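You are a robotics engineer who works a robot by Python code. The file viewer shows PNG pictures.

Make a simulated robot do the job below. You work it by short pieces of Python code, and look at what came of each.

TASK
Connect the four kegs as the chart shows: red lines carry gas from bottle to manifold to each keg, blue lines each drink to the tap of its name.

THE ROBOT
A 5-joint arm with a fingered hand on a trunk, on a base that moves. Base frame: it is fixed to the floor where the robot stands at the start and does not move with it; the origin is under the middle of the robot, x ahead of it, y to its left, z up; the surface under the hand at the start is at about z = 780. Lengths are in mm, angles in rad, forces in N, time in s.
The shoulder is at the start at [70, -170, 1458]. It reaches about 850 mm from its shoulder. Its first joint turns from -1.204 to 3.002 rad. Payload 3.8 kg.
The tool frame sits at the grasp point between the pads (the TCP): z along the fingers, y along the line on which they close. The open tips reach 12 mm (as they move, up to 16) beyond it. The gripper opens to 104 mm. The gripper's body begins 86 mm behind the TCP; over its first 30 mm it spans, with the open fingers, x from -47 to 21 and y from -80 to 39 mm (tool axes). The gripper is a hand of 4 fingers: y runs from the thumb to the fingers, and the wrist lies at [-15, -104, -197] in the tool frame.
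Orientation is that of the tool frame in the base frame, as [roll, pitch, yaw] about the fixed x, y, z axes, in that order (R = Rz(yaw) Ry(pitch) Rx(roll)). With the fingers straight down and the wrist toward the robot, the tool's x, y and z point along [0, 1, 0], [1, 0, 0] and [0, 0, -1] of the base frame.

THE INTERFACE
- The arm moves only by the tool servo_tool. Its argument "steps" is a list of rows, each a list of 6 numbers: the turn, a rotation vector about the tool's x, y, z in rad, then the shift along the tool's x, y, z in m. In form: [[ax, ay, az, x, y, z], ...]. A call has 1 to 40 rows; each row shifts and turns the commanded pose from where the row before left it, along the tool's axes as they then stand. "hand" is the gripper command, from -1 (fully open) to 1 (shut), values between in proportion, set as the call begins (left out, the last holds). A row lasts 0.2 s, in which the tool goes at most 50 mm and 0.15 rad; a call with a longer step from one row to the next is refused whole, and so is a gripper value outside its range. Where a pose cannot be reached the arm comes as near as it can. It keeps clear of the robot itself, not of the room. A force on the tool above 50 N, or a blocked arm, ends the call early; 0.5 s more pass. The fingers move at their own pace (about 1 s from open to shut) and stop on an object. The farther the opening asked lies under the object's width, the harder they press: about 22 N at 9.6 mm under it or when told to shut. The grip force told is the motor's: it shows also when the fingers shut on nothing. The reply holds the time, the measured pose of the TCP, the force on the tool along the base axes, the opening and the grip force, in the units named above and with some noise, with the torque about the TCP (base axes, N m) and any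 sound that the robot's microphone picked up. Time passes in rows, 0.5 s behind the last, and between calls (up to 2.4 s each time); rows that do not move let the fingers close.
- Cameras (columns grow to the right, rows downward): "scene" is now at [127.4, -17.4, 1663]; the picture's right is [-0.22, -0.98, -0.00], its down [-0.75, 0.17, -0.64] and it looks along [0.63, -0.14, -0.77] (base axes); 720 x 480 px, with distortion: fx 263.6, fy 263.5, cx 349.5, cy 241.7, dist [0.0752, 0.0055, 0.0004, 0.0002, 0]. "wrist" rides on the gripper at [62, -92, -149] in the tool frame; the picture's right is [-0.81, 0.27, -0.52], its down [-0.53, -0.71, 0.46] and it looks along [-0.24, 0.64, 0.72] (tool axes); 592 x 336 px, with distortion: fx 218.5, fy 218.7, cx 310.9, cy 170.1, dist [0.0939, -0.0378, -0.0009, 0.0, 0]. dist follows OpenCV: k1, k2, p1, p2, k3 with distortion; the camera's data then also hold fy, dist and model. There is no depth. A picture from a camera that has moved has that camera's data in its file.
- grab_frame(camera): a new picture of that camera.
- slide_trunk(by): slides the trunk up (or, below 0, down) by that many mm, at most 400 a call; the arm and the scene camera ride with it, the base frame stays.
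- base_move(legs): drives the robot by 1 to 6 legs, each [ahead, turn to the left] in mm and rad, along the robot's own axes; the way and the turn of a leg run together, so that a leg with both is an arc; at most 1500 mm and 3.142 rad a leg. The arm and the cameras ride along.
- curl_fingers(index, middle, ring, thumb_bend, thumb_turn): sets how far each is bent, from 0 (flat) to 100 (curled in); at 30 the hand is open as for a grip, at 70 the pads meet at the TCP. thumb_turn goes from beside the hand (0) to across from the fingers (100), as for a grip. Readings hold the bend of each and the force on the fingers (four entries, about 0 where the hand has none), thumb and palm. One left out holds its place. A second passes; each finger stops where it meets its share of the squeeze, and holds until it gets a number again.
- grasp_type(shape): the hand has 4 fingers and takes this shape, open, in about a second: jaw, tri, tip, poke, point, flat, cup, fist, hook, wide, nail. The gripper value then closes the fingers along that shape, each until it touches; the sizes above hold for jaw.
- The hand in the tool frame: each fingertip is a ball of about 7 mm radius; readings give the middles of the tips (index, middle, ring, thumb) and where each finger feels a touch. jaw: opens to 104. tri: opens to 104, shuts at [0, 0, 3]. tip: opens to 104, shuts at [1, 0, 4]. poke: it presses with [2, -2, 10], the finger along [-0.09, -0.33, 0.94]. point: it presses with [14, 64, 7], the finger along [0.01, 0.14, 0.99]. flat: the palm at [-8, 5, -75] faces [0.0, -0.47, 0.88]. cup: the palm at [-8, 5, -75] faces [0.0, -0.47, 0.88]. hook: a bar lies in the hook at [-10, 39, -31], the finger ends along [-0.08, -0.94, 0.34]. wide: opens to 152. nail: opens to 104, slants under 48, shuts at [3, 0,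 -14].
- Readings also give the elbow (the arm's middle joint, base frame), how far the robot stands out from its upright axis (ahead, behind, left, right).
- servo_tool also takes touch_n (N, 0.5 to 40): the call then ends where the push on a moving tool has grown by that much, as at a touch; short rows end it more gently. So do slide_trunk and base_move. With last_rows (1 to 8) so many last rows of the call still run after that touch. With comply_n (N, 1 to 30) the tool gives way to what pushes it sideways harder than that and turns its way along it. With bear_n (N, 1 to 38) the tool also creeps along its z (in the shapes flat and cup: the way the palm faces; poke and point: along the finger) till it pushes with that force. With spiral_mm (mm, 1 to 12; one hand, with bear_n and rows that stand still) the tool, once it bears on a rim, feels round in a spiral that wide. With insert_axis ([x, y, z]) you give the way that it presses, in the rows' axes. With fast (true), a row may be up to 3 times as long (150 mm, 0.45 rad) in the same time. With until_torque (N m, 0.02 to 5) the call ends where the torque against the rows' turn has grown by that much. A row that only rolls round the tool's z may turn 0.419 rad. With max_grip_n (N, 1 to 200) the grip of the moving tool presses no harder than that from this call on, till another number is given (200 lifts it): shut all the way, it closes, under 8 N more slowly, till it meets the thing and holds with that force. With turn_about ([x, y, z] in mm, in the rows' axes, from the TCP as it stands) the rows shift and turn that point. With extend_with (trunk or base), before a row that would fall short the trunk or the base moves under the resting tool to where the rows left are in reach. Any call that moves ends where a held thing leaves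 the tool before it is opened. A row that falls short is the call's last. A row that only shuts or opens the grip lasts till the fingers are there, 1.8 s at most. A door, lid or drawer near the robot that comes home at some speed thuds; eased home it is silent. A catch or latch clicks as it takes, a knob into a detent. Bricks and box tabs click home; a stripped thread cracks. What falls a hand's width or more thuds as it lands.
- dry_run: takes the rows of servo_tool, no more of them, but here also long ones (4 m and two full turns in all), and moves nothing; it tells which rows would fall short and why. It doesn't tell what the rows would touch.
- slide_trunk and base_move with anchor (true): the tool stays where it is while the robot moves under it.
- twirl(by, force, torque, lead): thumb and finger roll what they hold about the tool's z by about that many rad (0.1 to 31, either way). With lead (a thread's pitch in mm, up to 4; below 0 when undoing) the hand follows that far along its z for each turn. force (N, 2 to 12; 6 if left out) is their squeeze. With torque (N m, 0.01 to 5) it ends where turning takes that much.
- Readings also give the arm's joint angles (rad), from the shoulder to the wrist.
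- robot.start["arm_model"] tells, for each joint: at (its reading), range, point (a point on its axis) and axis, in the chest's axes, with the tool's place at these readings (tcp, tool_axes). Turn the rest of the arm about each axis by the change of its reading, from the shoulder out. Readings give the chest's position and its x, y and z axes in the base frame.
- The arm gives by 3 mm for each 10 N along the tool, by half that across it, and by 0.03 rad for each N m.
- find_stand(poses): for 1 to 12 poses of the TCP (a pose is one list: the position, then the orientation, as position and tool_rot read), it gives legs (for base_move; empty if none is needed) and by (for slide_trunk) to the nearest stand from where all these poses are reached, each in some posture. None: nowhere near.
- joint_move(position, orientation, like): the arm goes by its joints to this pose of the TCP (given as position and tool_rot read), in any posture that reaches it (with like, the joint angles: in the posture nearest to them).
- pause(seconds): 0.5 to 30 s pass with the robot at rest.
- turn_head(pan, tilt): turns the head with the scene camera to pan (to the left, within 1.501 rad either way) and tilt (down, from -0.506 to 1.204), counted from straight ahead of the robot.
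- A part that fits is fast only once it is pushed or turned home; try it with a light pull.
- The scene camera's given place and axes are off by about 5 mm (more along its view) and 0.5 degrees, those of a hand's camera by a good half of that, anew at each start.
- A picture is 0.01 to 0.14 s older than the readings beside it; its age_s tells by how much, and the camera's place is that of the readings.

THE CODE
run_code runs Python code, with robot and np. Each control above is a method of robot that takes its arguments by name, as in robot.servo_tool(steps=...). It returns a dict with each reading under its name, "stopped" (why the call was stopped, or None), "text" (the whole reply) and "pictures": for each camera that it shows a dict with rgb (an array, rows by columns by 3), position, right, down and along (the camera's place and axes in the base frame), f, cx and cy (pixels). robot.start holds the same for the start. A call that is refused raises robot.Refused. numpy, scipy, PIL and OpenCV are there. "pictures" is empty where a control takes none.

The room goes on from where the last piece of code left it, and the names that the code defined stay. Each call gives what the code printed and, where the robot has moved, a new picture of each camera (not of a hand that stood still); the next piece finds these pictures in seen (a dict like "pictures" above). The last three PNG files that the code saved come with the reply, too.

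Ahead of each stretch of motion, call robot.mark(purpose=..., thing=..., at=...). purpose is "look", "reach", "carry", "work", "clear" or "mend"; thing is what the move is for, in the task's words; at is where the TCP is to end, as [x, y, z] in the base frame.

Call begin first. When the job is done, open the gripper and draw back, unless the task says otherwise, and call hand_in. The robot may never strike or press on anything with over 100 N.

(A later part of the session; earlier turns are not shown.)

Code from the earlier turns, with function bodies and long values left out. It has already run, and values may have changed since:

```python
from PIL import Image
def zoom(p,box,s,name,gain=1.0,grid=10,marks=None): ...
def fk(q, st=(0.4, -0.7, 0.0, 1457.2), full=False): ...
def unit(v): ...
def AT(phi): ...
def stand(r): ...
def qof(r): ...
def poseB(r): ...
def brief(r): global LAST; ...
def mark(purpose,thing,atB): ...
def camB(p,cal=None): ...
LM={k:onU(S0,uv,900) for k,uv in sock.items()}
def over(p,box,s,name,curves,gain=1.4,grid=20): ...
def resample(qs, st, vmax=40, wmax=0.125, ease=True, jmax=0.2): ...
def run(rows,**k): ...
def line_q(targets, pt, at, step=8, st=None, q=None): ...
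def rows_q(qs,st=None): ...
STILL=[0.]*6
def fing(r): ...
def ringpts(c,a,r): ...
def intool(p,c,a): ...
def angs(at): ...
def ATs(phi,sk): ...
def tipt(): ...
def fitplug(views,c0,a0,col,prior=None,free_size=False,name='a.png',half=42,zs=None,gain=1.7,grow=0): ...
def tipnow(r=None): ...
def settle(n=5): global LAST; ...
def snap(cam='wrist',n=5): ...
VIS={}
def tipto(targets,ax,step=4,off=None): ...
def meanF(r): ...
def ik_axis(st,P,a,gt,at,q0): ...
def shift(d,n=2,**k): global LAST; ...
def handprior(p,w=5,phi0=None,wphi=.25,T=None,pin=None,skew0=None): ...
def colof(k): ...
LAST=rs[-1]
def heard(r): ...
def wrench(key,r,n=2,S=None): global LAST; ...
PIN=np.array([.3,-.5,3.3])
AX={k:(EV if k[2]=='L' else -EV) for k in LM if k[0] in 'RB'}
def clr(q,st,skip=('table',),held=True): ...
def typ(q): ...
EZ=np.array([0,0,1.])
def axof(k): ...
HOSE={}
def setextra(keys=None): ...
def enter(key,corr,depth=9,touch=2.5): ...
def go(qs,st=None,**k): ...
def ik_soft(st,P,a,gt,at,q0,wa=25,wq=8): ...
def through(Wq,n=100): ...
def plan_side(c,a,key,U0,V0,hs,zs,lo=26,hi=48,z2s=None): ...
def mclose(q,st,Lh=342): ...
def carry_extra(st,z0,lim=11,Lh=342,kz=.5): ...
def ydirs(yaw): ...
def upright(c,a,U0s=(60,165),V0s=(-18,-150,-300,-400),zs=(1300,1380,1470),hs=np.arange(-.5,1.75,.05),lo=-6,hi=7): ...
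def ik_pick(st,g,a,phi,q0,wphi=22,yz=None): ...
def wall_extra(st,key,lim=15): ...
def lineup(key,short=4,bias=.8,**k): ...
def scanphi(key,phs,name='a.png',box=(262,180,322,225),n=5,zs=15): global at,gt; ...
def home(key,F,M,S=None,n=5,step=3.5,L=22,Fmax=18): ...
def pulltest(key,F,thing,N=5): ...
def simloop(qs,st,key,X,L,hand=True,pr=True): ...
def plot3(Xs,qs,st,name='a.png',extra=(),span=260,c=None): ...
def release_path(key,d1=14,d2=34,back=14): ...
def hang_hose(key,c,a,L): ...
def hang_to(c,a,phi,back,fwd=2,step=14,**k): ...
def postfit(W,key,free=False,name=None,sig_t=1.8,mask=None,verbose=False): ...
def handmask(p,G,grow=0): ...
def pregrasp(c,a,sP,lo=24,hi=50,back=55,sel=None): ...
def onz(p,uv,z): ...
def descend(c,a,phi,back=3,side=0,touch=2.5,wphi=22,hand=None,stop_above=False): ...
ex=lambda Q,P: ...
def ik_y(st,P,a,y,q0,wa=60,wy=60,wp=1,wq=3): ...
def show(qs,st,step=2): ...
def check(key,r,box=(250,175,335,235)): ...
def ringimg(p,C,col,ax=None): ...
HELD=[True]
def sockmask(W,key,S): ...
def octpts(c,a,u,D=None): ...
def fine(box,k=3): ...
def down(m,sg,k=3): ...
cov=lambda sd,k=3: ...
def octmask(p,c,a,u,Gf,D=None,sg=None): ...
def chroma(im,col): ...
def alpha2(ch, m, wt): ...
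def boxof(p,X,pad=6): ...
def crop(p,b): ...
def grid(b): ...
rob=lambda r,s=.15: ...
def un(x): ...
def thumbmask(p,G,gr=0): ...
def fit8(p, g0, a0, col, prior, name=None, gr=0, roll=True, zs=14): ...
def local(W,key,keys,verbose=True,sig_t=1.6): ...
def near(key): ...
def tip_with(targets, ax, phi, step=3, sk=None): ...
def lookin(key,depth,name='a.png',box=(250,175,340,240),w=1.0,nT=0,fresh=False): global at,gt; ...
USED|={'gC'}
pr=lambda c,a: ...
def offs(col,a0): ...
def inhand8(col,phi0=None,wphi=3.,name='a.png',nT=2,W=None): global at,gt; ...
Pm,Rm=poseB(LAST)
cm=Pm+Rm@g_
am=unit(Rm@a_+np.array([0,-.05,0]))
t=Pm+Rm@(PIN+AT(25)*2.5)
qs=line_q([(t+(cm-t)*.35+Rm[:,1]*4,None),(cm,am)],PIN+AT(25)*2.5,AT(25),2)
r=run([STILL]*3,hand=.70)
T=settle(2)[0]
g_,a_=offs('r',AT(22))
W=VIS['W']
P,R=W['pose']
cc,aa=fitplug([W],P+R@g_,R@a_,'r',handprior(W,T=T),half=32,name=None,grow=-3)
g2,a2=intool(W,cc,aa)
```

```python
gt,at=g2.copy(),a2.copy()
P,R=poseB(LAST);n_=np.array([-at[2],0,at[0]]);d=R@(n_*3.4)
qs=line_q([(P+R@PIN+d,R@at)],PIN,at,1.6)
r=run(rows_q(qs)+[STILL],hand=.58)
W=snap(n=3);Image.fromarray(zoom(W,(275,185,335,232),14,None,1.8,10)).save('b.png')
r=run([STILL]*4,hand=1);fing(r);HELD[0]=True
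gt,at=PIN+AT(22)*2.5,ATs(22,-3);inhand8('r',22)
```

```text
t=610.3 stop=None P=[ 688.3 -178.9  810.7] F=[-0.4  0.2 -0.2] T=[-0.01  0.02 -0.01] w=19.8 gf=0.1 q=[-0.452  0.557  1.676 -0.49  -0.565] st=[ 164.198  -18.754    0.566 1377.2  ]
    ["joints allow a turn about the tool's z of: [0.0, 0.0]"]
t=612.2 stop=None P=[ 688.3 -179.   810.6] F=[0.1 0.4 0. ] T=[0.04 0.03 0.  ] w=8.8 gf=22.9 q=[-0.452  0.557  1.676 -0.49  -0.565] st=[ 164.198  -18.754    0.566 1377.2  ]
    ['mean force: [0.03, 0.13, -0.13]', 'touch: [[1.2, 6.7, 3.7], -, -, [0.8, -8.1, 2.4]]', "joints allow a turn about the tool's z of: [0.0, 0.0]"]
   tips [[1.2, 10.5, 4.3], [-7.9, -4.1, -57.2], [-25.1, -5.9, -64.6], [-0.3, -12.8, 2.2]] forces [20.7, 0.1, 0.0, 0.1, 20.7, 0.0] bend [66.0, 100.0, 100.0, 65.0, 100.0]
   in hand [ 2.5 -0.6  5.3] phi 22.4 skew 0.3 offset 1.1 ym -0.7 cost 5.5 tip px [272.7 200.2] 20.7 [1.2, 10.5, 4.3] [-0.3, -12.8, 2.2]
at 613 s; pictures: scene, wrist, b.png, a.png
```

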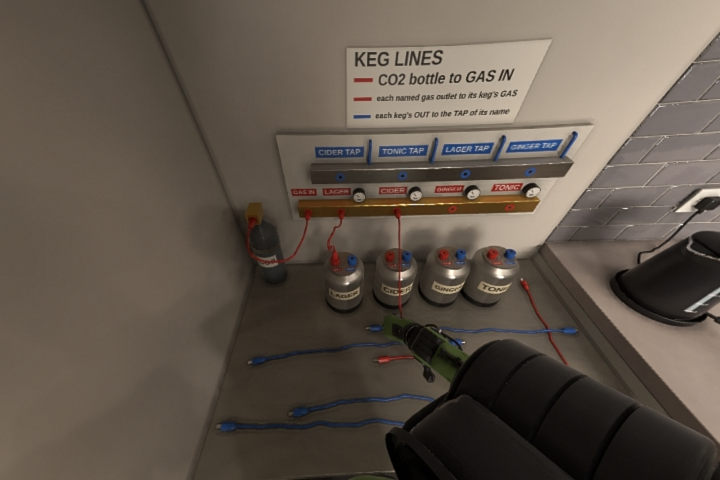

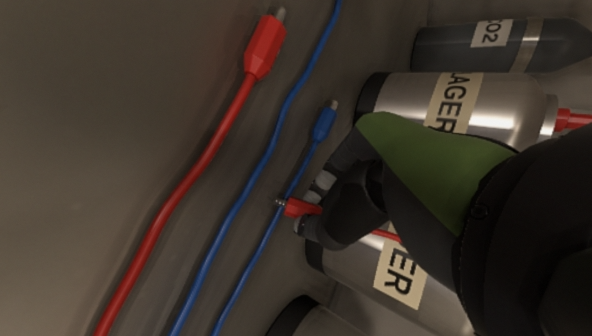

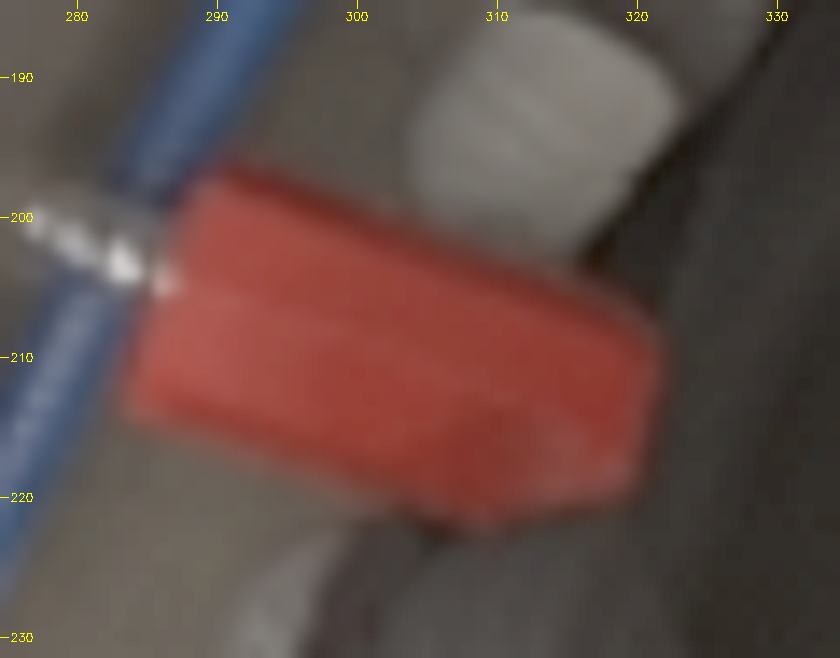

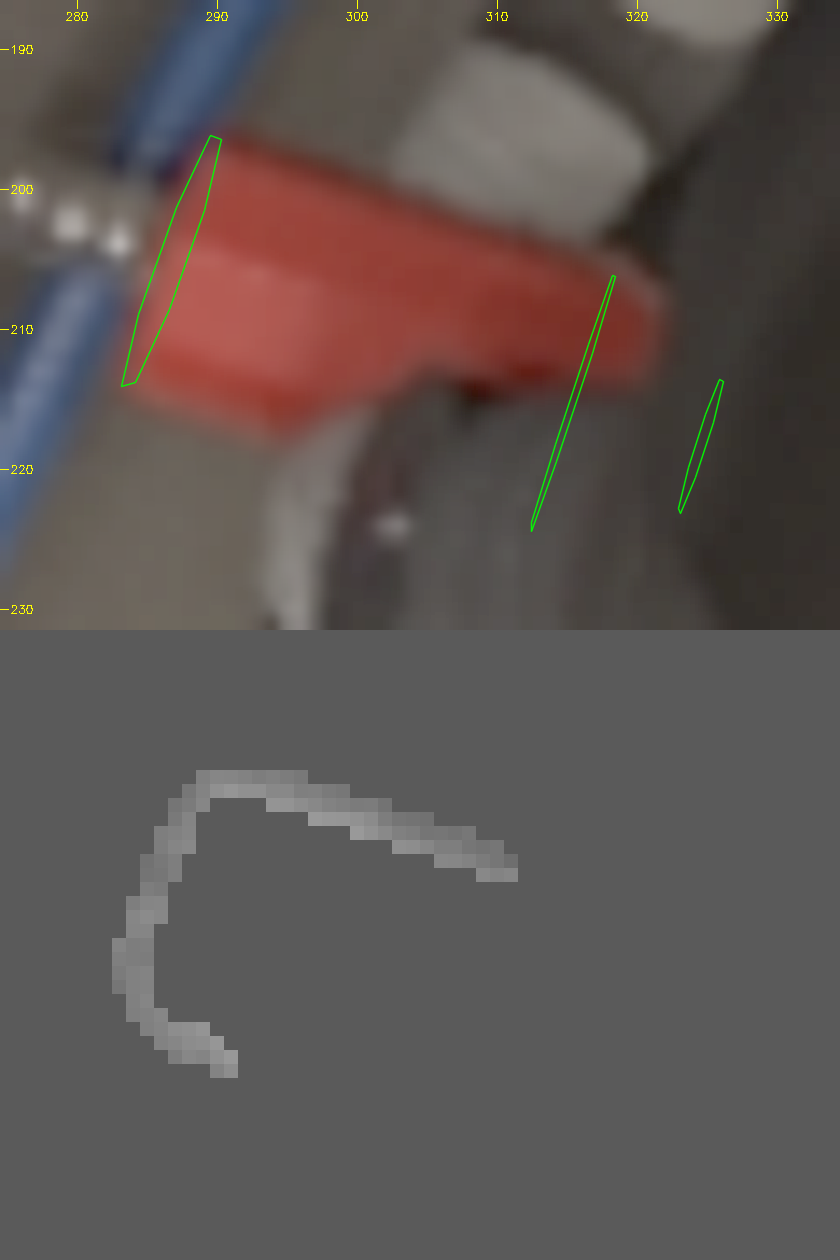

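```python
def post_path(key,via,phi_end,short=14):
    st=stand(LAST);q=qof(LAST);Wq=[q];P,R=poseB(LAST);a0=R@at;ph0=np.degrees(np.arctan2(at[2],at[0]));sk=np.degrees(np.arcsin(at[1]))
    for i,(P_,f) in enumerate(via):
        a_=ATs(ph0+(phi_end-ph0)*(i+1)/(len(via)+1),sk)
        q,e=ik_axis(st,np.array(P_,float),unit(a0*(1-f)-EZ*f),gt,a_,q);Wq.append(q)
        if e>.5: print('IK',P_,e)
    a_=ATs(phi_end,sk);q,e=ik_axis(st,LM[key]+EZ*(short+27),-EZ,gt,a_,q);Wq.append(q)
    qs=resample(through(Wq),st,vmax=24,wmax=.09);print(len(qs),[clr(q,st)[:2] for q in qs[::2]],qs[-1].round(2),round(e,1));return qs
st=stand(LAST);setextra(['R5','R2'])
qs=post_path('kCg',(((687,-179,832),.1),((682,-165,880),.5),((692,-135,950),.9),((730,-120,1018),1),((780,-128,1046),1),((816,-142,1043),1)),29)
P,R=poseB(LAST);X0=hang_hose('gC',P+R@gt,R@at,342)[2:-1]
Xs=simloop(qs[::3].tolist()+[qs[-1]],st,'gC',X0,342)
for q in qs[::3]: print(q.round(2))
```

```text
24 [(45, 'kegC'), (50, 'kegC'), (60, 'kegC'), (68, 'kegC'), (74, 'kegC'), (78, 'kegC'), (69, 'kegC'), (66, 'kegC'), (66, 'kegC'), (68, 'kegC'), (63, 'kegC'), (51, 'kegC')] [-0.54  1.33  1.63  0.35 -0.12] 0.0
[ 697. -181.  823.] M [ 1.  6. -3.] hand 24 20 mid [ 759. -170.  982.] top 1083
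[ 690. -193.  857.] M [ 1. 14. -3.] hand 22 20 mid [ 736. -173. 1019.] top 1083
[ 686. -172.  886.] M [ 0. 18. -0.] hand 21 20 mid [ 725. -165. 1049.] top 1086
[ 688. -151.  925.] M [-2. 21.  4.] hand 19 20 mid [ 721. -156. 1086.] top 1102
[ 693. -135.  967.] M [-4. 21. 10.] hand 18 20 mid [ 725. -154. 1121.] top 1126
[ 718. -118. 1026.] M [-7. 20. 17.] hand 17 20 mid [ 743. -168. 1162.] top 1162
[ 778. -127. 1063.] M [-8. 18. 20.] hand 16 20 mid [ 759. -204. 1164.] top 1172
[ 822. -144. 1059.] M [-8.  9. 20.] hand 3 12 mid [ 765. -194. 1159.] top 1170
[ 824. -143. 1050.] M [-10.  11.  24.] hand 3 12 mid [ 760. -182. 1153.] top 1162
[-0.45  0.56  1.68 -0.49 -0.56]
[-0.6   0.72  1.77 -0.35 -0.46]
[-0.68  0.83  1.76 -0.03 -0.43]
[-0.73  0.96  1.74  0.24 -0.44]
[-0.75  1.12  1.71  0.49 -0.47]
[-0.72  1.34  1.65  0.72 -0.4 ]
[-0.62  1.43  1.57  0.71 -0.23]
[-0.55  1.37  1.59  0.47 -0.13]
at 613 s; pictures: none, as the robot has not moved
```

```python
a_=ATs(29,-2)
for h,z in ((.566,1377),(.566,1420),(.566,1460),(.566,1500),(.566,1340),(.5,1377),(.45,1377),(.4,1377)):
    s=(st[0],st[1],h,z);out=[]
    for d in (14,-13):
        q,e=ik_axis(s,LM['kCg']+EZ*(d+27),-EZ,gt,a_,[-.2,.6,1.7,-.4,-.6]);out.append((q.round(2),round(e,1),clr(q,s),fk(q,s)[1][:,1].round(2)))
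    print(h,z,out)
```

```text
0.566 1377 [(array([-0.36,  1.07,  1.95, -0.52, -0.1 ]), np.float64(12.9), (51, 'kegC', 22), array([ 0.29,  0.96, -0.  ])), (array([-0.48,  1.15,  1.71,  0.09, -0.16]), np.float64(0.0), (23, 'kegC', 22), array([-0.07,  1.  ,  0.03]))]
0.566 1420 [(array([-0.43,  1.04,  1.74, -0.07, -0.22]), np.float64(0.0), (49, 'kegC', 22), array([0.07, 1.  , 0.03])), (array([-0.36,  0.88,  1.71, -0.17, -0.33]), np.float64(0.0), (27, 'kegC', 22), array([0.17, 0.98, 0.03]))]
0.566 1460 [(array([-0.34,  0.83,  1.68, -0.17, -0.37]), np.float64(0.0), (50, 'kegC', 18), array([0.2 , 0.98, 0.03])), (array([-0.29,  0.74,  1.6 , -0.14, -0.46]), np.float64(0.0), (28, 'kegC', 22), array([0.23, 0.97, 0.03]))]
0.566 1500 [(array([-0.27,  0.7 ,  1.56, -0.12, -0.49]), np.float64(0.0), (50, 'kegC', 18), array([0.25, 0.97, 0.03])), (array([-0.23,  0.63,  1.46, -0.07, -0.56]), np.float64(0.0), (28, 'kegC', 22), array([0.26, 0.96, 0.03]))]
0.566 1340 [(array([-0.29,  1.07,  2.08, -0.83, -0.04]), np.float64(11.3), (54, 'kegC', 18), array([0.45, 0.89, 0.  ])), (array([-0.33,  1.06,  1.99, -0.64, -0.09]), np.float64(13.1), (28, 'kegC', 22), array([ 0.35,  0.94, -0.  ]))]
0.5 1377 [(array([-0.21,  0.82,  1.97, -0.64, -0.35]), np.float64(0.0), (51, 'kegC', 18), array([0.4 , 0.92, 0.03])), (array([-0.22,  0.77,  1.89, -0.54, -0.41]), np.float64(0.0), (29, 'kegC', 18), array([0.38, 0.93, 0.03]))]
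0.45 1377 [(array([-0.1 ,  0.64,  1.96, -0.74, -0.53]), np.float64(0.0), (52, 'kegC', 18), array([0.48, 0.88, 0.03])), (array([-0.12,  0.61,  1.89, -0.64, -0.56]), np.float64(0.0), (30, 'kegC', 18), array([0.45, 0.89, 0.03]))]
0.4 1377 [(array([-0.02,  0.51,  1.94, -0.78, -0.66]), np.float64(0.0), (52, 'kegC', 18), array([0.51, 0.86, 0.03])), (array([-0.04,  0.49,  1.87, -0.68, -0.69]), np.float64(0.0), (30, 'kegC', 18), array([0.49, 0.87, 0.03]))]
at 613 s; pictures: none, as the robot has not moved
```

```python
mark('carry','red CIDER gas line plug to the CIDER keg GAS post',LM['kCg']+EZ*45)
brief(robot.slide_trunk(by=85));st=stand(LAST)
qs=post_path('kCg',(((690,-155,930),.6),((700,-135,975),.9),((733,-122,1020),1),((780,-128,1046),1),((816,-142,1043),1)),29)
P,R=poseB(LAST);Xs=simloop(qs[::3].tolist()+[qs[-1]],st,'gC',Xs[2],342)
if min(clr(q,st)[0] for q in qs)>30:
    r=go(qs);fing(r);at=ATs(29,-2);inhand8('r',29,5)
```

```text
t=614.8 stop=None P=[ 688.1 -179.9  895.2] F=[-0.3 -0.2 -0.3] T=[ 0.01 -0.04 -0.04] w=8.8 gf=21.8 q=[-0.452  0.557  1.672 -0.487 -0.565] st=[ 164.43   -17.414    0.566 1461.8  ]
    ['touch: [[1.0, 7.6, 4.0], -, -, [-0.4, -8.1, 2.0]]']
18 [(45, 'kegC'), (55, 'kegC'), (63, 'kegC'), (78, 'kegC'), (85, 'kegC'), (81, 'kegC'), (81, 'kegC'), (72, 'kegC'), (54, 'kegC')] [-0.32  0.81  1.7  -0.25 -0.41] 0.0
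[ 697. -180.  906.] M [  4.  29. -10.] hand 21 20 mid [ 724. -165. 1071.] top 1098
[ 693. -165.  920.] M [ 2. 27. -5.] hand 20 20 mid [ 722. -160. 1084.] top 1102
[ 694. -150.  959.] M [-0. 27. -0.] hand 19 20 mid [ 724. -158. 1116.] top 1123
[ 716. -128. 1016.] M [-2. 28.  5.] hand 18 20 mid [ 740. -167. 1159.] top 1159
[ 769. -126. 1059.] M [-4. 29.  9.] hand 17 20 mid [ 758. -204. 1165.] top 1171
[ 817. -142. 1062.] M [-4. 21. 11.] hand 18 20 mid [ 757. -201. 1148.] top 1164
[ 824. -144. 1050.] M [-7. 22. 16.] hand 16 20 mid [ 759. -186. 1150.] top 1161
t=618.8 stop=None P=[ 817.5 -142.2 1037.9] F=[-0.3  0.5  1.4] T=[ 0.01 -0.01 -0.03] w=8.7 gf=22.6 q=[-0.323  0.808  1.702 -0.243 -0.412] st=[ 163.512  -17.329    0.566 1463.7  ]
    ['touch: [[1.0, 7.4, 3.5], -, -, [1.0, -8.6, 2.9]]', "joints allow a turn about the tool's z of: [0.0, 0.0]"]
   tips [[1.2, 10.5, 4.3], [-8.9, -2.5, -59.7], [-24.9, -3.3, -65.4], [-0.3, -12.8, 2.2]] forces [20.2, 0.0, 0.1, 0.0, 20.2, 0.1] bend [66.0, 100.0, 100.0, 65.0, 100.0]
   in hand [ 2.1 -0.3  5.5] phi 28.7 skew 1.3 offset 1.1 ym -0.5 cost 9.8 tip px [273.4 201.5] 20.3 [1.2, 10.5, 4.3] [-0.3, -12.8, 2.2]
at 620 s; pictures: scene, wrist, a.png
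```

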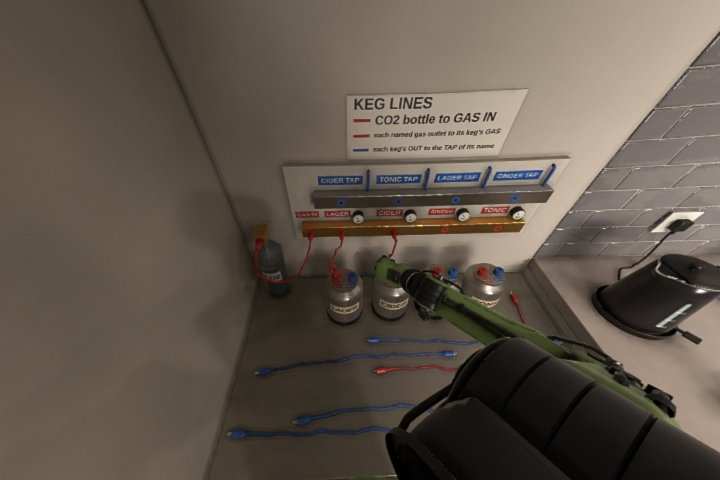

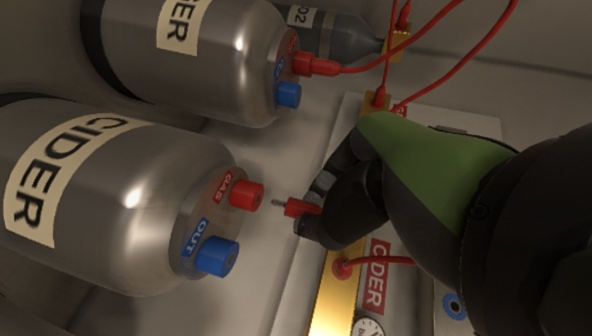

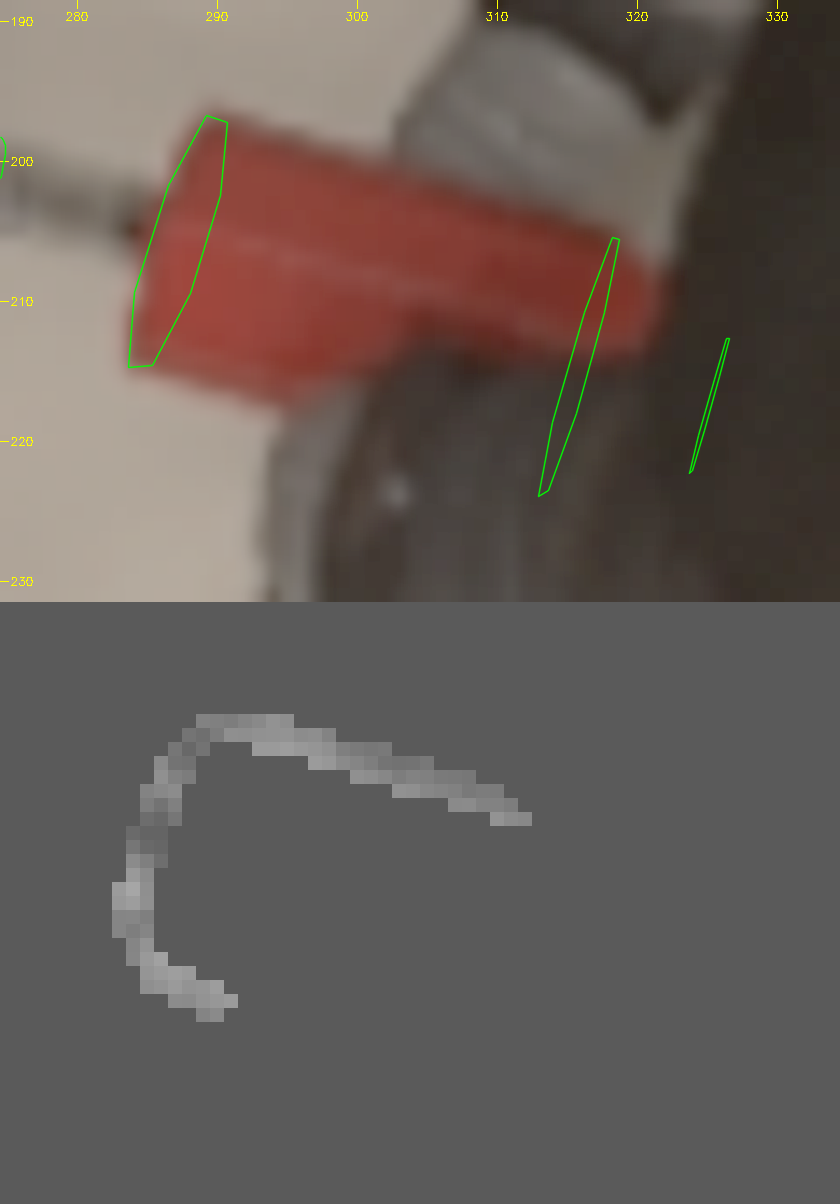

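```python
def locate(key,W=None,name='a.png',box=(250,175,335,235),draw=True):
    W=W or VIS['W'];P,R=W['pose'];ax=axof(key);S=local(W,key,near(key),verbose=True);tip=P+R@tipt();ray=unit(S-camB(W)[0]);rd=unit(ray-ax*(ray@ax))
    VIS.update(tip=tip,W=W,a=R@at,S=S,ray=ray,rd=rd,lat=np.cross(ax,rd));VIS['off']=tipnow()[0]-tip+(S-LM[key]);d=tip-S
    print('   tip-sock',d.round(1),'along',round(d@rd,1),'across',round(d@VIS['lat'],1),'axis',(R@at).round(3),'ray',ray.round(2),'local',(S-LM[key]).round(1))
    if draw:
        X=octpts(P+R@gt,R@at,R[:,1]);over(W,box,10,name,[X[list(range(i,i+8))+[i]] for i in(0,8)]+[ringpts(tip,R@at,3),ringpts(S,ax,12.3),ringpts(S,ax,4.75)],1.9,10)
def lineup8(key,short=3.5,bias=0,thing='',wphi=2.,lat=0):
    ax=axof(key);qs=tipto([LM[key]-ax*short+VIS['rd']*bias+VIS['lat']*lat],ax,5);mark('work',thing,fk(qs[-1],stand(LAST))[0]+ax*15)
    r=run(rows_q(qs));inhand8(colof(key),np.degrees(np.arctan2(at[2],at[0])),wphi,name='b.png',nT=1);locate(key)
at=ATs(27.8,.8);locate('kCg',draw=False)
lineup8('kCg',thing='red CIDER gas line plug into the CIDER keg GAS post')
```

```text
post [ 0.327  0.476  0.536  0.001 -0.     0.     0.05  -0.037] 2.9
   tip-sock [-0.6  0.2 14.8] along -0.6 across -0.3 axis [-0.016  0.016 -1.   ] ray [ 0.9   0.27 -0.33] local [0.3 0.6 0.6]
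t=621.1 stop=None P=[ 818.8 -142.9 1026.4] F=[0.2 0.1 0. ] T=[ 0.03 -0.04  0.02] w=8.7 gf=22.1 q=[-0.309  0.771  1.663 -0.216 -0.469] st=[ 163.413  -17.342    0.566 1463.7  ]
    ['touch: [[1.9, 6.7, 3.9], -, -, [-0.6, -8.0, 1.8]]', "joints allow a turn about the tool's z of: [0.0, 0.0]"]
   in hand [ 2.1 -0.3  5.6] phi 28.6 skew 1.1 offset 1.1 ym -0.5 cost 8.6 tip px [273.3 201.7] 20.1 [1.2, 10.5, 4.3] [-0.3, -12.8, 2.2]
post [ 0.941  0.55  -0.218  0.001  0.     0.     0.031 -0.054] 3.3
   tip-sock [ 0.7 -1.2  3.6] along 0.3 across 1.4 axis [ 0.011  0.    -1.   ] ray [ 0.92  0.28 -0.28] local [ 0.9  0.6 -0.2]
at 622 s; pictures: scene, wrist, b.png, a.png
```

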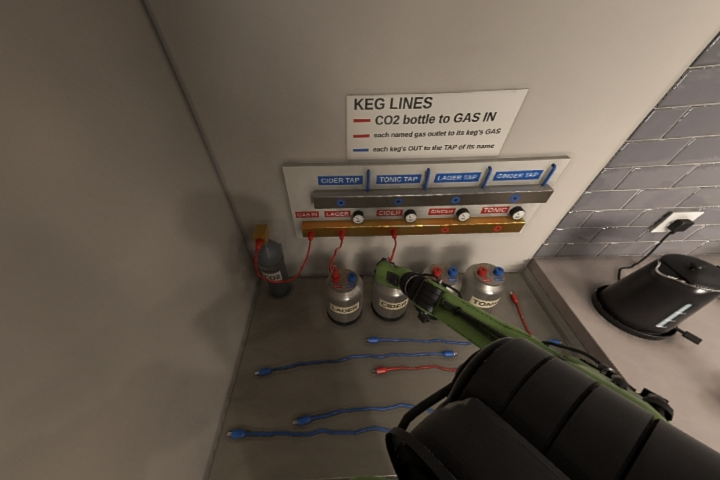

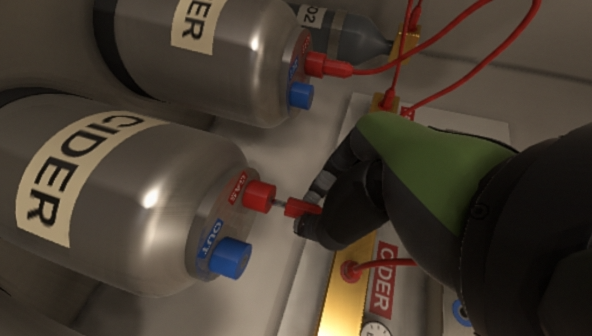

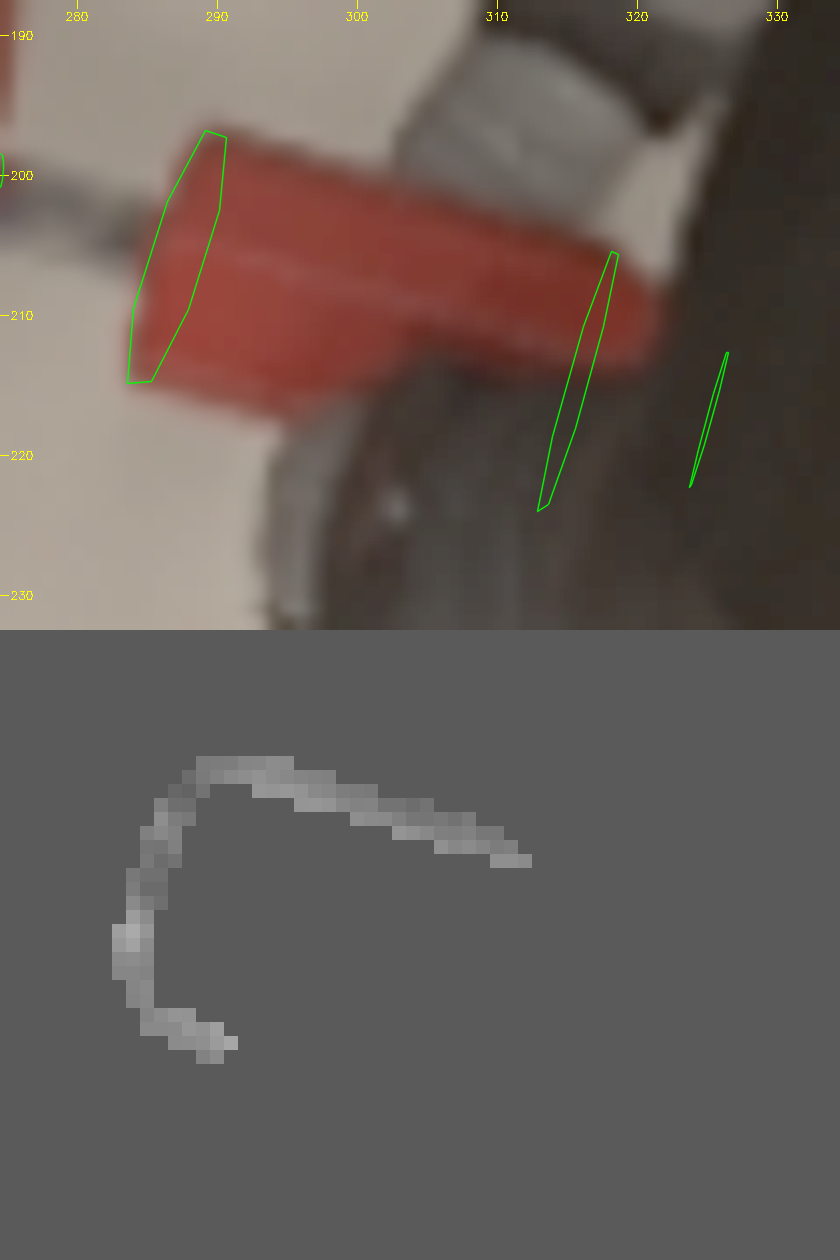

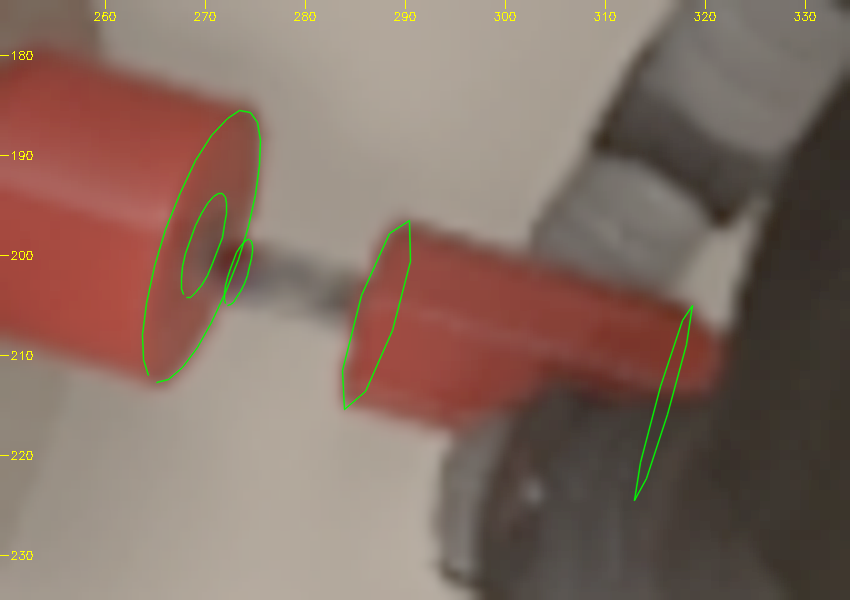

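```python
r=enter('kCg',-VIS['rd']*.3-VIS['lat']*.9,touch=3)
F,M=check('kCg',r)
```

```text
t=623.2 stop=stopped in row 5: the force on the tool changed by as much as was asked; the commanded pose now lies on the row's line, as far along as the tool got P=[ 819.3 -143.  1021.6] F=[ 0.4  0.5 -0.1] T=[-0.01 -0.03  0.03] w=8.7 gf=21.3 q=[-0.302  0.759  1.653 -0.209 -0.483] st=[ 163.723  -17.403    0.566 1463.7  ]
    ['touch: [[1.7, 7.2, 3.8], -, -, [1.5, -9.4, 3.3]]', "joints allow a turn about the tool's z of: [0.0, 0.0]", "stopped in row 5: the force on the tool changed by as much as was asked; the commanded pose now lies on the row's line, as far along as the tool got"]
   went [ 0.1  0.  -4.5] depth 0.9
   F [ 0.3  0.2 -0.5] M [-16. -44.  14.] [] tip-sock [ 0.9 -0.2  1. ] 20.4
at 624 s; pictures: scene, wrist, a.png
```

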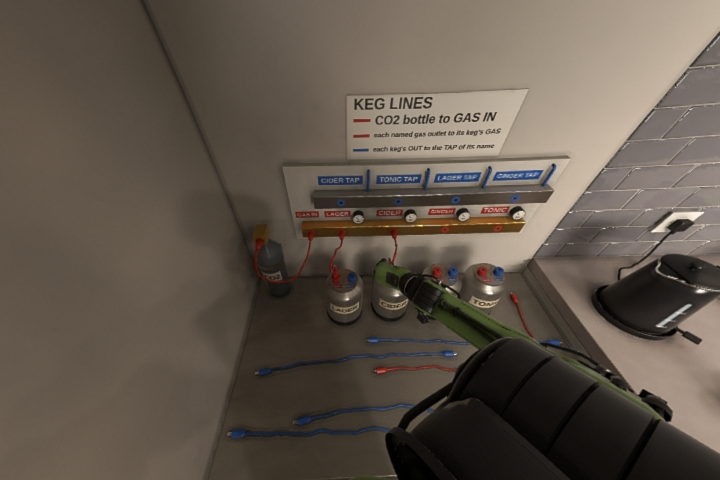

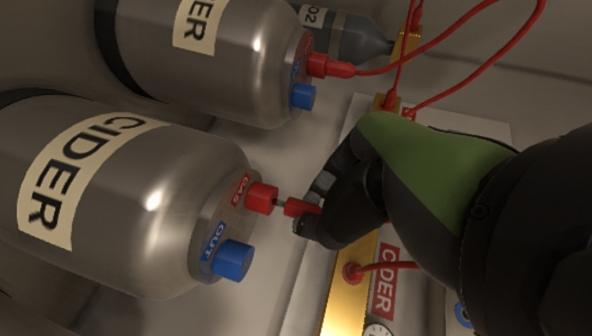

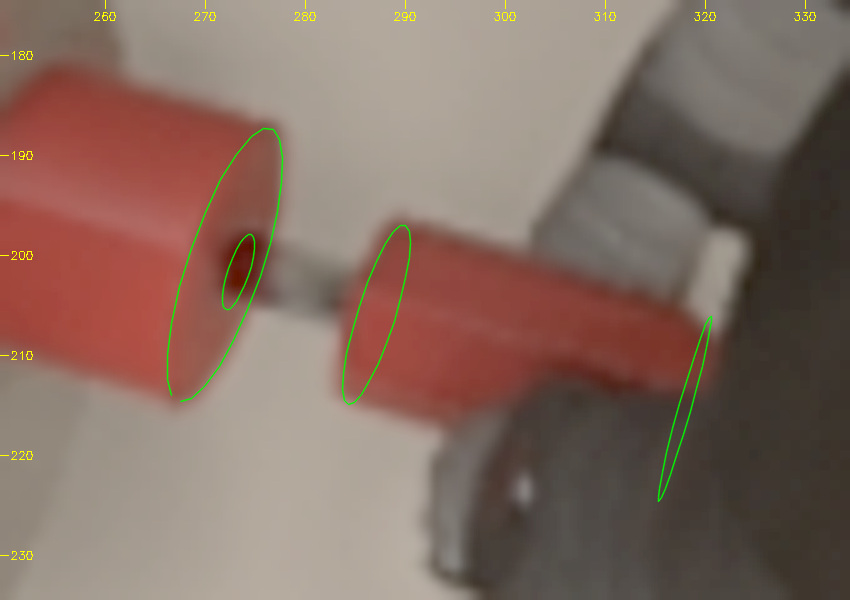

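```python
yv=poseB(LAST)[1][:,1];yv=unit(yv*[1,1,0])
r=shift(-EZ*4.5-yv*.8,3);F,M,h=wrench('kCg',r,1,S=VIS['S']);print(F.round(1),M.round(),h,LAST['fingertips'])
lookin('kCg',3)
```

```text
[1.  1.3 2.8] [  1. -11.  -8.] [] [[1.2, 10.5, 4.3], [-8.9, -2.5, -59.7], [-24.9, -3.3, -65.4], [0.4, -13.6, 2.8]]
   in hand [ 2.5 -0.7  4.8] phi 30.4 skew 3.2 tip-sock [ 0.9  0.5 -1.6] centre-sock [-0.5 -0.3 25.4] axis [ 0.053  0.029 -0.998] cost 10.4
at 626 s; pictures: scene, wrist, a.png
```

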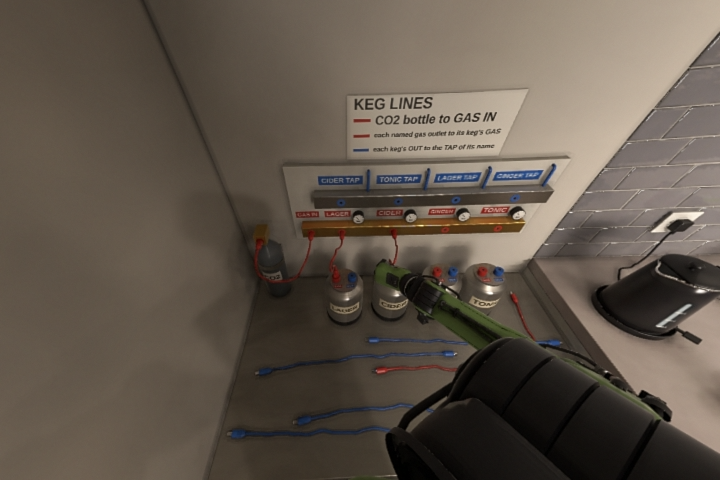

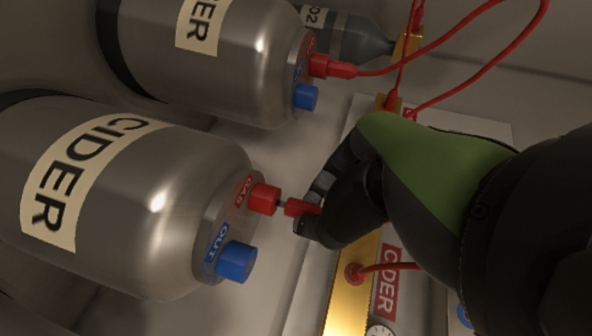

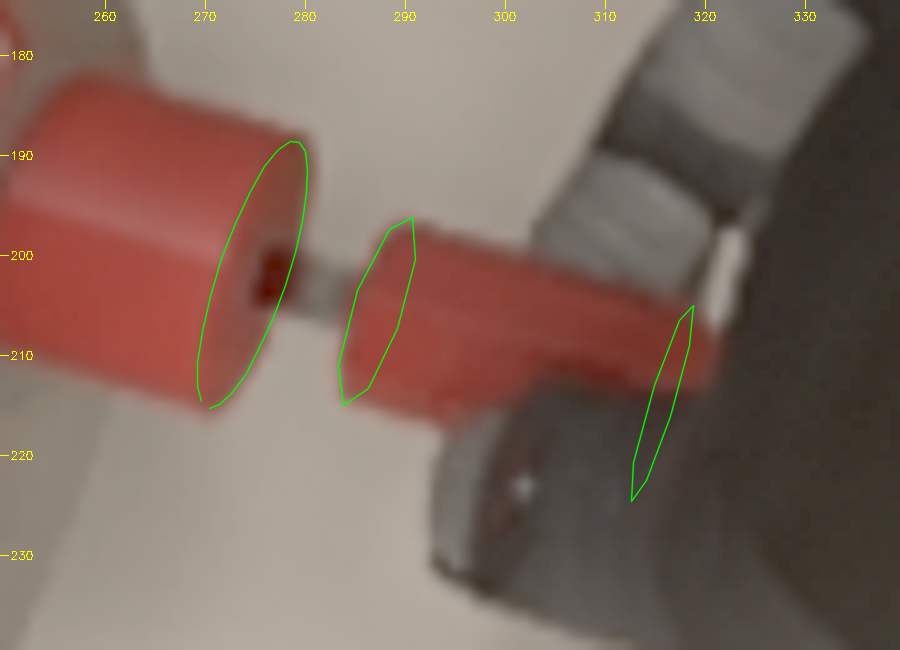

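```python
def push(key,d,depth,corr=True,k=.22):
    ax=axof(key);yv=poseB(LAST)[1][:,1];yv=unit(yv-ax*(yv@ax));e=VIS['c']-VIS['S'];e=e-ax*(e@ax)
    lat=-yv*k*d-(e*1.2 if corr else 0);r=shift(ax*d+lat,3);F,M,h=wrench(key,r,1,S=VIS['S']);print('  cmd',(ax*d+lat).round(1),'F',F.round(1),'M',M.round(),h,LAST['fingertips'][0],LAST['fingertips'][3],LAST['finger forces'][0],r['stopped'])
    if not h: lookin(key,depth)
    return F,M,bool(h)
F,M,sn=push('kCg',7,5)
if not sn: F,M,sn=push('kCg',6,7)
```

```text
cmd [ 0.3 -1.1 -7. ] F [1.  1.8 6.7] M [ 32. -31.  -0.] [] [1.2, 10.5, 4.3] [1.0, -13.4, 3.7] 22.2 None
   in hand [ 1.5 -0.2  5.4] phi 26.9 skew 0.5 tip-sock [ 0.2  0.3 -6.5] centre-sock [ 0.7  0.3 20.5] axis [-0.02  -0.002 -1.   ] cost 8.7
  cmd [-1.1 -1.7 -6. ] F [ 1.7  2.1 13.4] M [51. 27. -5.] [] [1.2, 10.5, 4.3] [-1.6, -12.9, 1.7] 22.3 None
   in hand [0.3 0.1 5.1] phi 26.6 skew -0.3 tip-sock [ 0.1  0.4 -7.8] centre-sock [ 0.6  0.9 19.1] axis [-0.018 -0.018 -1.   ] cost 9.0
at 629 s; pictures: scene, wrist, a.png
```

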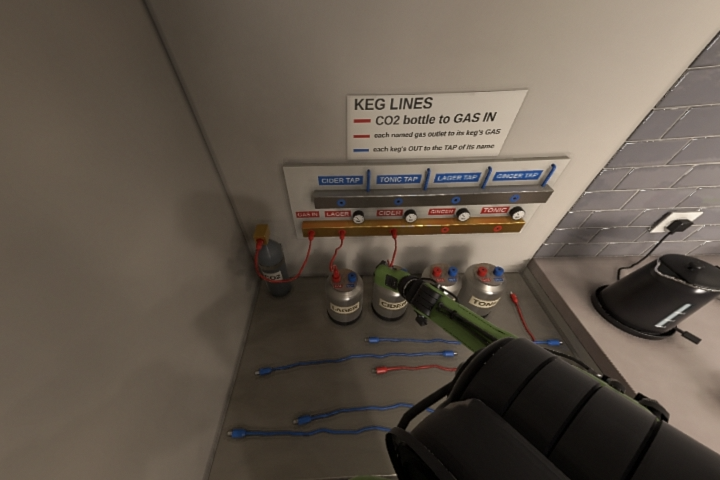

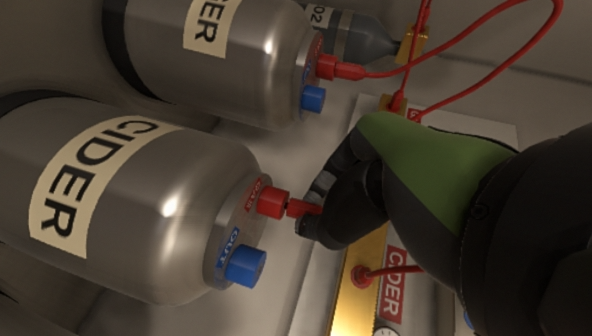

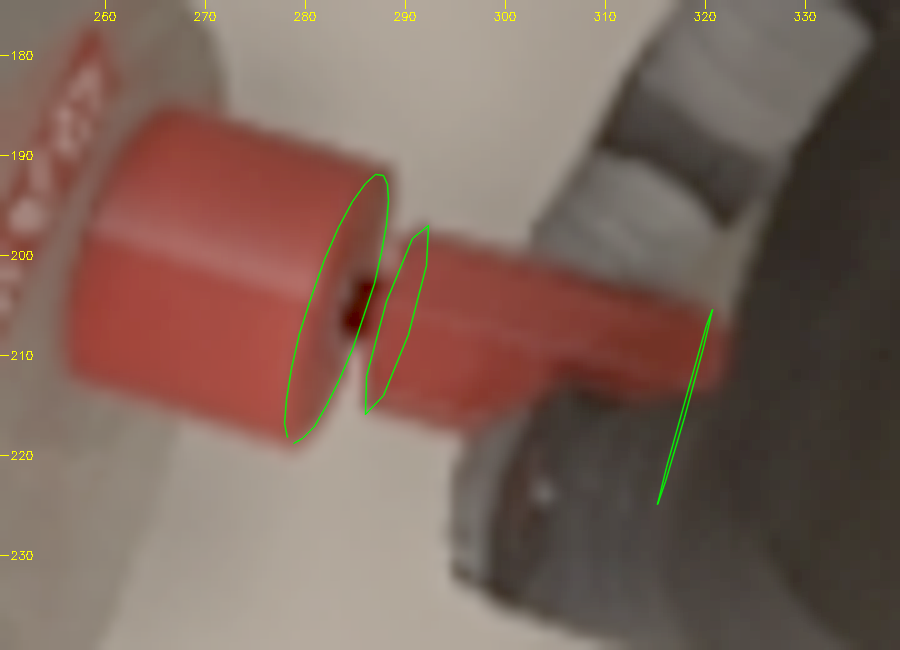

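```python
F,M,sn=push('kCg',5,9)
if not sn: F,M,sn=push('kCg',3.5,10)
W=snap(n=3);over(W,(250,175,335,235),10,'a.png',[],1.9,10);
```

```text
cmd [-0.9 -2.2 -5. ] F [ 4.3  3.7 13.3] M [21. 27. -4.] ['heard: snap'] [1.1, 11.2, 3.8] [-0.1, -12.5, 1.7] 23.5 None
at 631 s; pictures: scene, wrist, a.png
```

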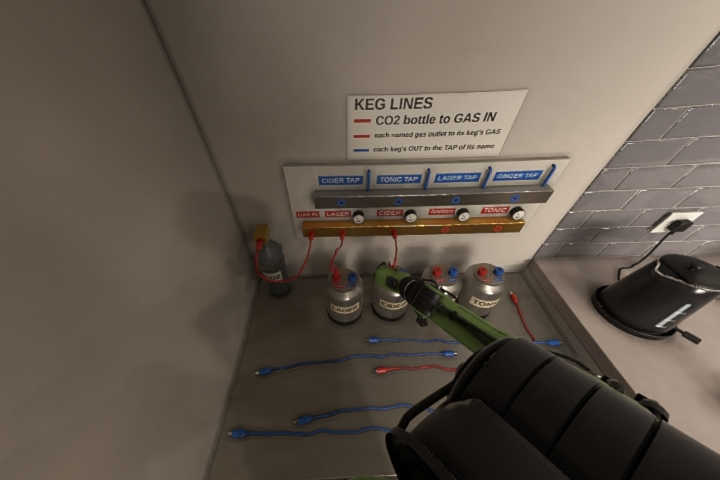

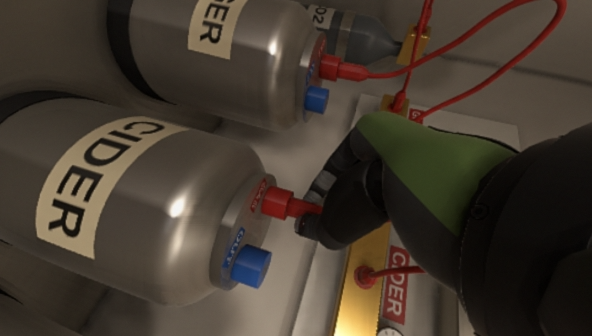

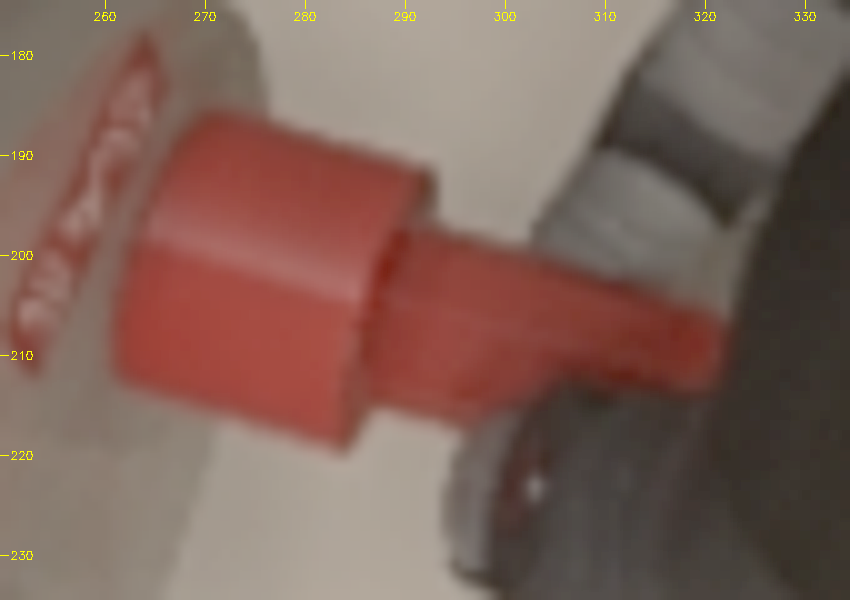

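```python
def pull(key,F,thing,N=5,comp=.8):
    ax=axof(key);side=F-ax*(F@ax);d=(-F@ax+N)*comp
    mark('work','light pull on '+thing,poseB(LAST)[0]-ax*3)
    t0=tipnow()[0];r=shift(-ax*d+side*.75,4);F=meanF(r);mv=tipnow()[0]-t0;print('   pull',F.round(1),'moved',mv.round(1),heard(r),LAST['finger forces'][0])
    W=snap(n=3);over(W,(250,175,335,235),10,'a.png',[],1.9,10);return F@ax>2.2
def leave_post(key,thing,far=110):
    global gt,at
    st=stand(LAST);gt,at=PIN+AT(28)*2,AT(28);t,aa=tipnow();P,R=poseB(LAST);away=unit(-R[:,2]*[1,1,0])
    qs=resample(line_q([(t-EZ*3+away*5,aa),(t-EZ*3+away*30,aa),(t-EZ*8+away*far,aa)],tipt(),at,4),st,vmax=28)
    mark('clear','let go of '+thing,fk(qs[-1],st)[0]);r=run([STILL]*2+rows_q(qs),hand=.3);HELD[0]=False;USED.add(key);return r
if pull('kCg',F,'the plug in the CIDER keg GAS post'):
    r=leave_post('kCg','the CIDER gas line')
```

```text
pull [ 2.3  3.4 -5.6] moved [ 0.7 -2.3  3. ] [] 21.9
t=636.7 stop=None P=[ 712.2 -116.6 1005.6] F=[-0.2  1.  -0.2] T=[ 0.01  0.   -0.02] w=38.7 gf=0.1 q=[-0.581  0.792  1.812 -0.002 -0.574] st=[ 163.18   -18.682    0.566 1464.   ]
    ["joints allow a turn about the tool's z of: [0.0, 0.0]"]
at 637 s; pictures: scene, wrist, a.png
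```

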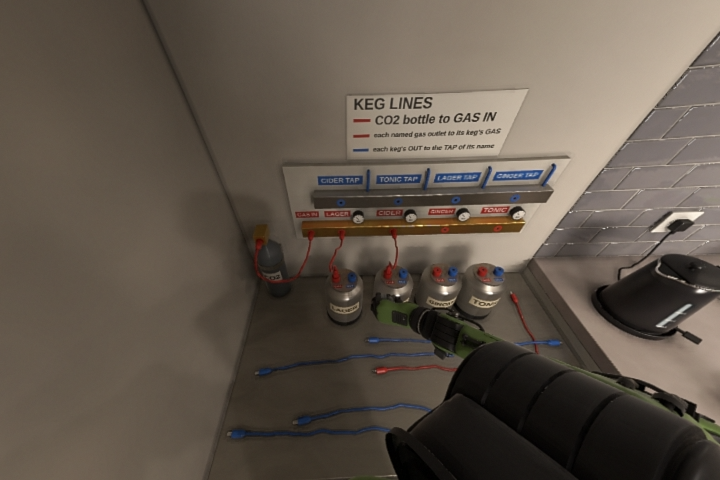

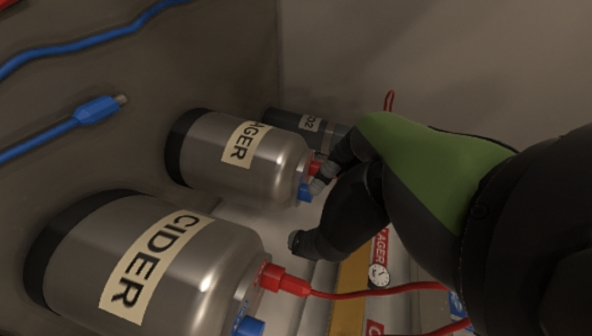

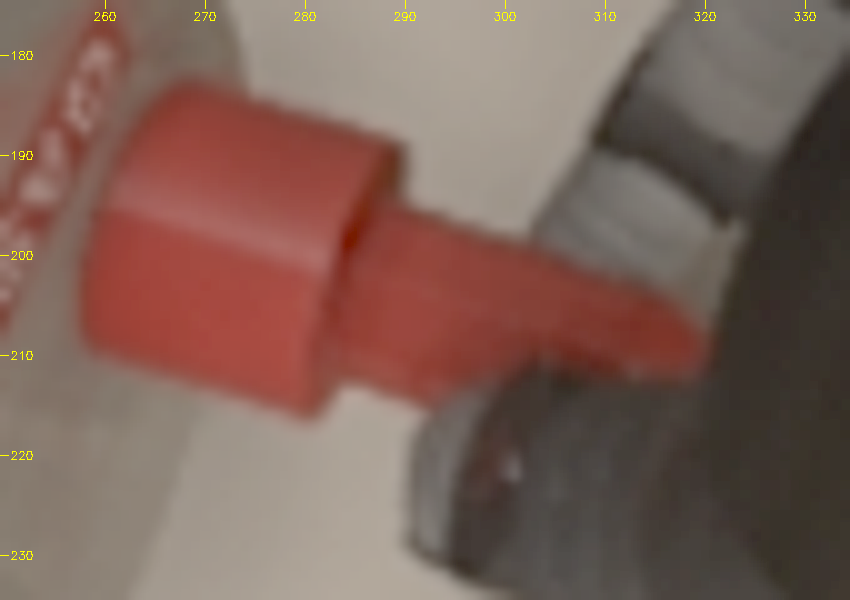

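```python
HOSE['R1']=HOSE['R2']+[0,-170,0];HOSE['R1'][-2:,0]+=10;setextra(['R5','R2','R1'])
print(LM['R3R'],AX['R3R'])
for U0,V0 in ((165,-160),(165,-200),(165,-240),(140,-200)):
    plan_side(LM['R3R'],AX['R3R'],'gG',U0,V0,[.45,.55,.65],[1370,1400,1430],lo=28,z2s=[1360])
```

```text
[ 579.639 -483.452  788.305] [-0. -1. -0.]
[ 165.   -160.      0.45 1370.  ] 41 [ 0.2   0.4   0.87 -1.95 -2.66] (25, 'kegG')
       1360 [-0.92  2.13  1.52  0.08 -1.54] 0.22 (26, 'gasbar', 18) y [-0.   -0.43 -0.9 ]
[ 165.   -160.      0.45 1400.  ] 38 [ 0.26  0.39  0.69 -1.8  -2.71] (27, 'kegG')
       1360 [-0.92  2.14  1.49  0.14 -1.56] 0.21 (24, 'gasbar', 18) y [-0.   -0.44 -0.9 ]
[ 165.   -200.      0.45 1400.  ] 36 [ 0.28  0.33  0.72 -1.85 -2.65] (26, 'kegG')
       1360 [-0.95  2.26  1.53  0.1  -1.48] 0.18 (23, 'gasbar', 18) y [-0.   -0.48 -0.88]
[ 165.   -200.      0.55 1400.  ] 44 [ 0.22  0.38  0.71 -1.85 -2.59] (23, 'kegG')
       1360 [-0.81  1.91  1.6   0.02 -1.55] 0.33 (27, 'gasbar', 18) y [-0.   -0.26 -0.96]
[ 165.   -200.      0.45 1430.  ] 34 [ 0.38  0.32  0.45 -1.65 -2.71] (29, 'kegG')
       1360 [-0.96  2.27  1.49  0.17 -1.51] 0.17 (22, 'gasbar', 18) y [-0.   -0.48 -0.88]
[ 165.   -240.      0.45 1400.  ] 34 [ 0.27  0.29  0.81 -1.91 -2.66] (29, 'kegG')
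       1360 [-0.99  2.39  1.54  0.09 -1.4 ] 0.15 (22, 'gasbar', 18) y [-0.   -0.51 -0.86]
[ 165.   -240.      0.55 1400.  ] 42 [ 0.25  0.32  0.71 -1.89 -2.54] (23, 'kegG')
       1360 [-0.88  2.09  1.64 -0.06 -1.44] 0.25 (26, 'gasbar', 18) y [-0.   -0.35 -0.94]
[ 165.   -240.      0.45 1430.  ] 32 [ 0.34  0.29  0.6  -1.74 -2.71] (33, 'kegG')
       1360 [-0.99  2.39  1.51  0.14 -1.42] 0.14 (21, 'gasbar', 18) y [-0.   -0.52 -0.86]
[ 165.   -240.      0.55 1430.  ] 39 [ 0.35  0.32  0.45 -1.69 -2.59] (25, 'kegG')
       1360 [-0.88  2.09  1.61  0.01 -1.48] 0.25 (25, 'gasbar', 18) y [-0.   -0.36 -0.93]
[ 140.   -200.      0.45 1370.  ] 36 [ 0.3   0.36  0.79 -1.95 -2.68] (27, 'kegG')
       1360 [-1.02  2.34  1.42  0.15 -1.43] 0.11 (23, 'gasbar', 18) y [-0.   -0.53 -0.85]
[ 140.   -200.      0.45 1400.  ] 34 [ 0.37  0.35  0.59 -1.78 -2.73] (30, 'kegG')
       1360 [-1.03  2.35  1.38  0.21 -1.45] 0.11 (22, 'gasbar', 18) y [-0.   -0.54 -0.84]
[ 140.   -200.      0.55 1400.  ] 41 [ 0.38  0.38  0.45 -1.73 -2.61] (24, 'kegG')
       1360 [-0.9   2.06  1.48  0.09 -1.49] 0.23 (26, 'gasbar', 18) y [-0.   -0.38 -0.92]
at 637 s; pictures: none, as the robot has not moved
```

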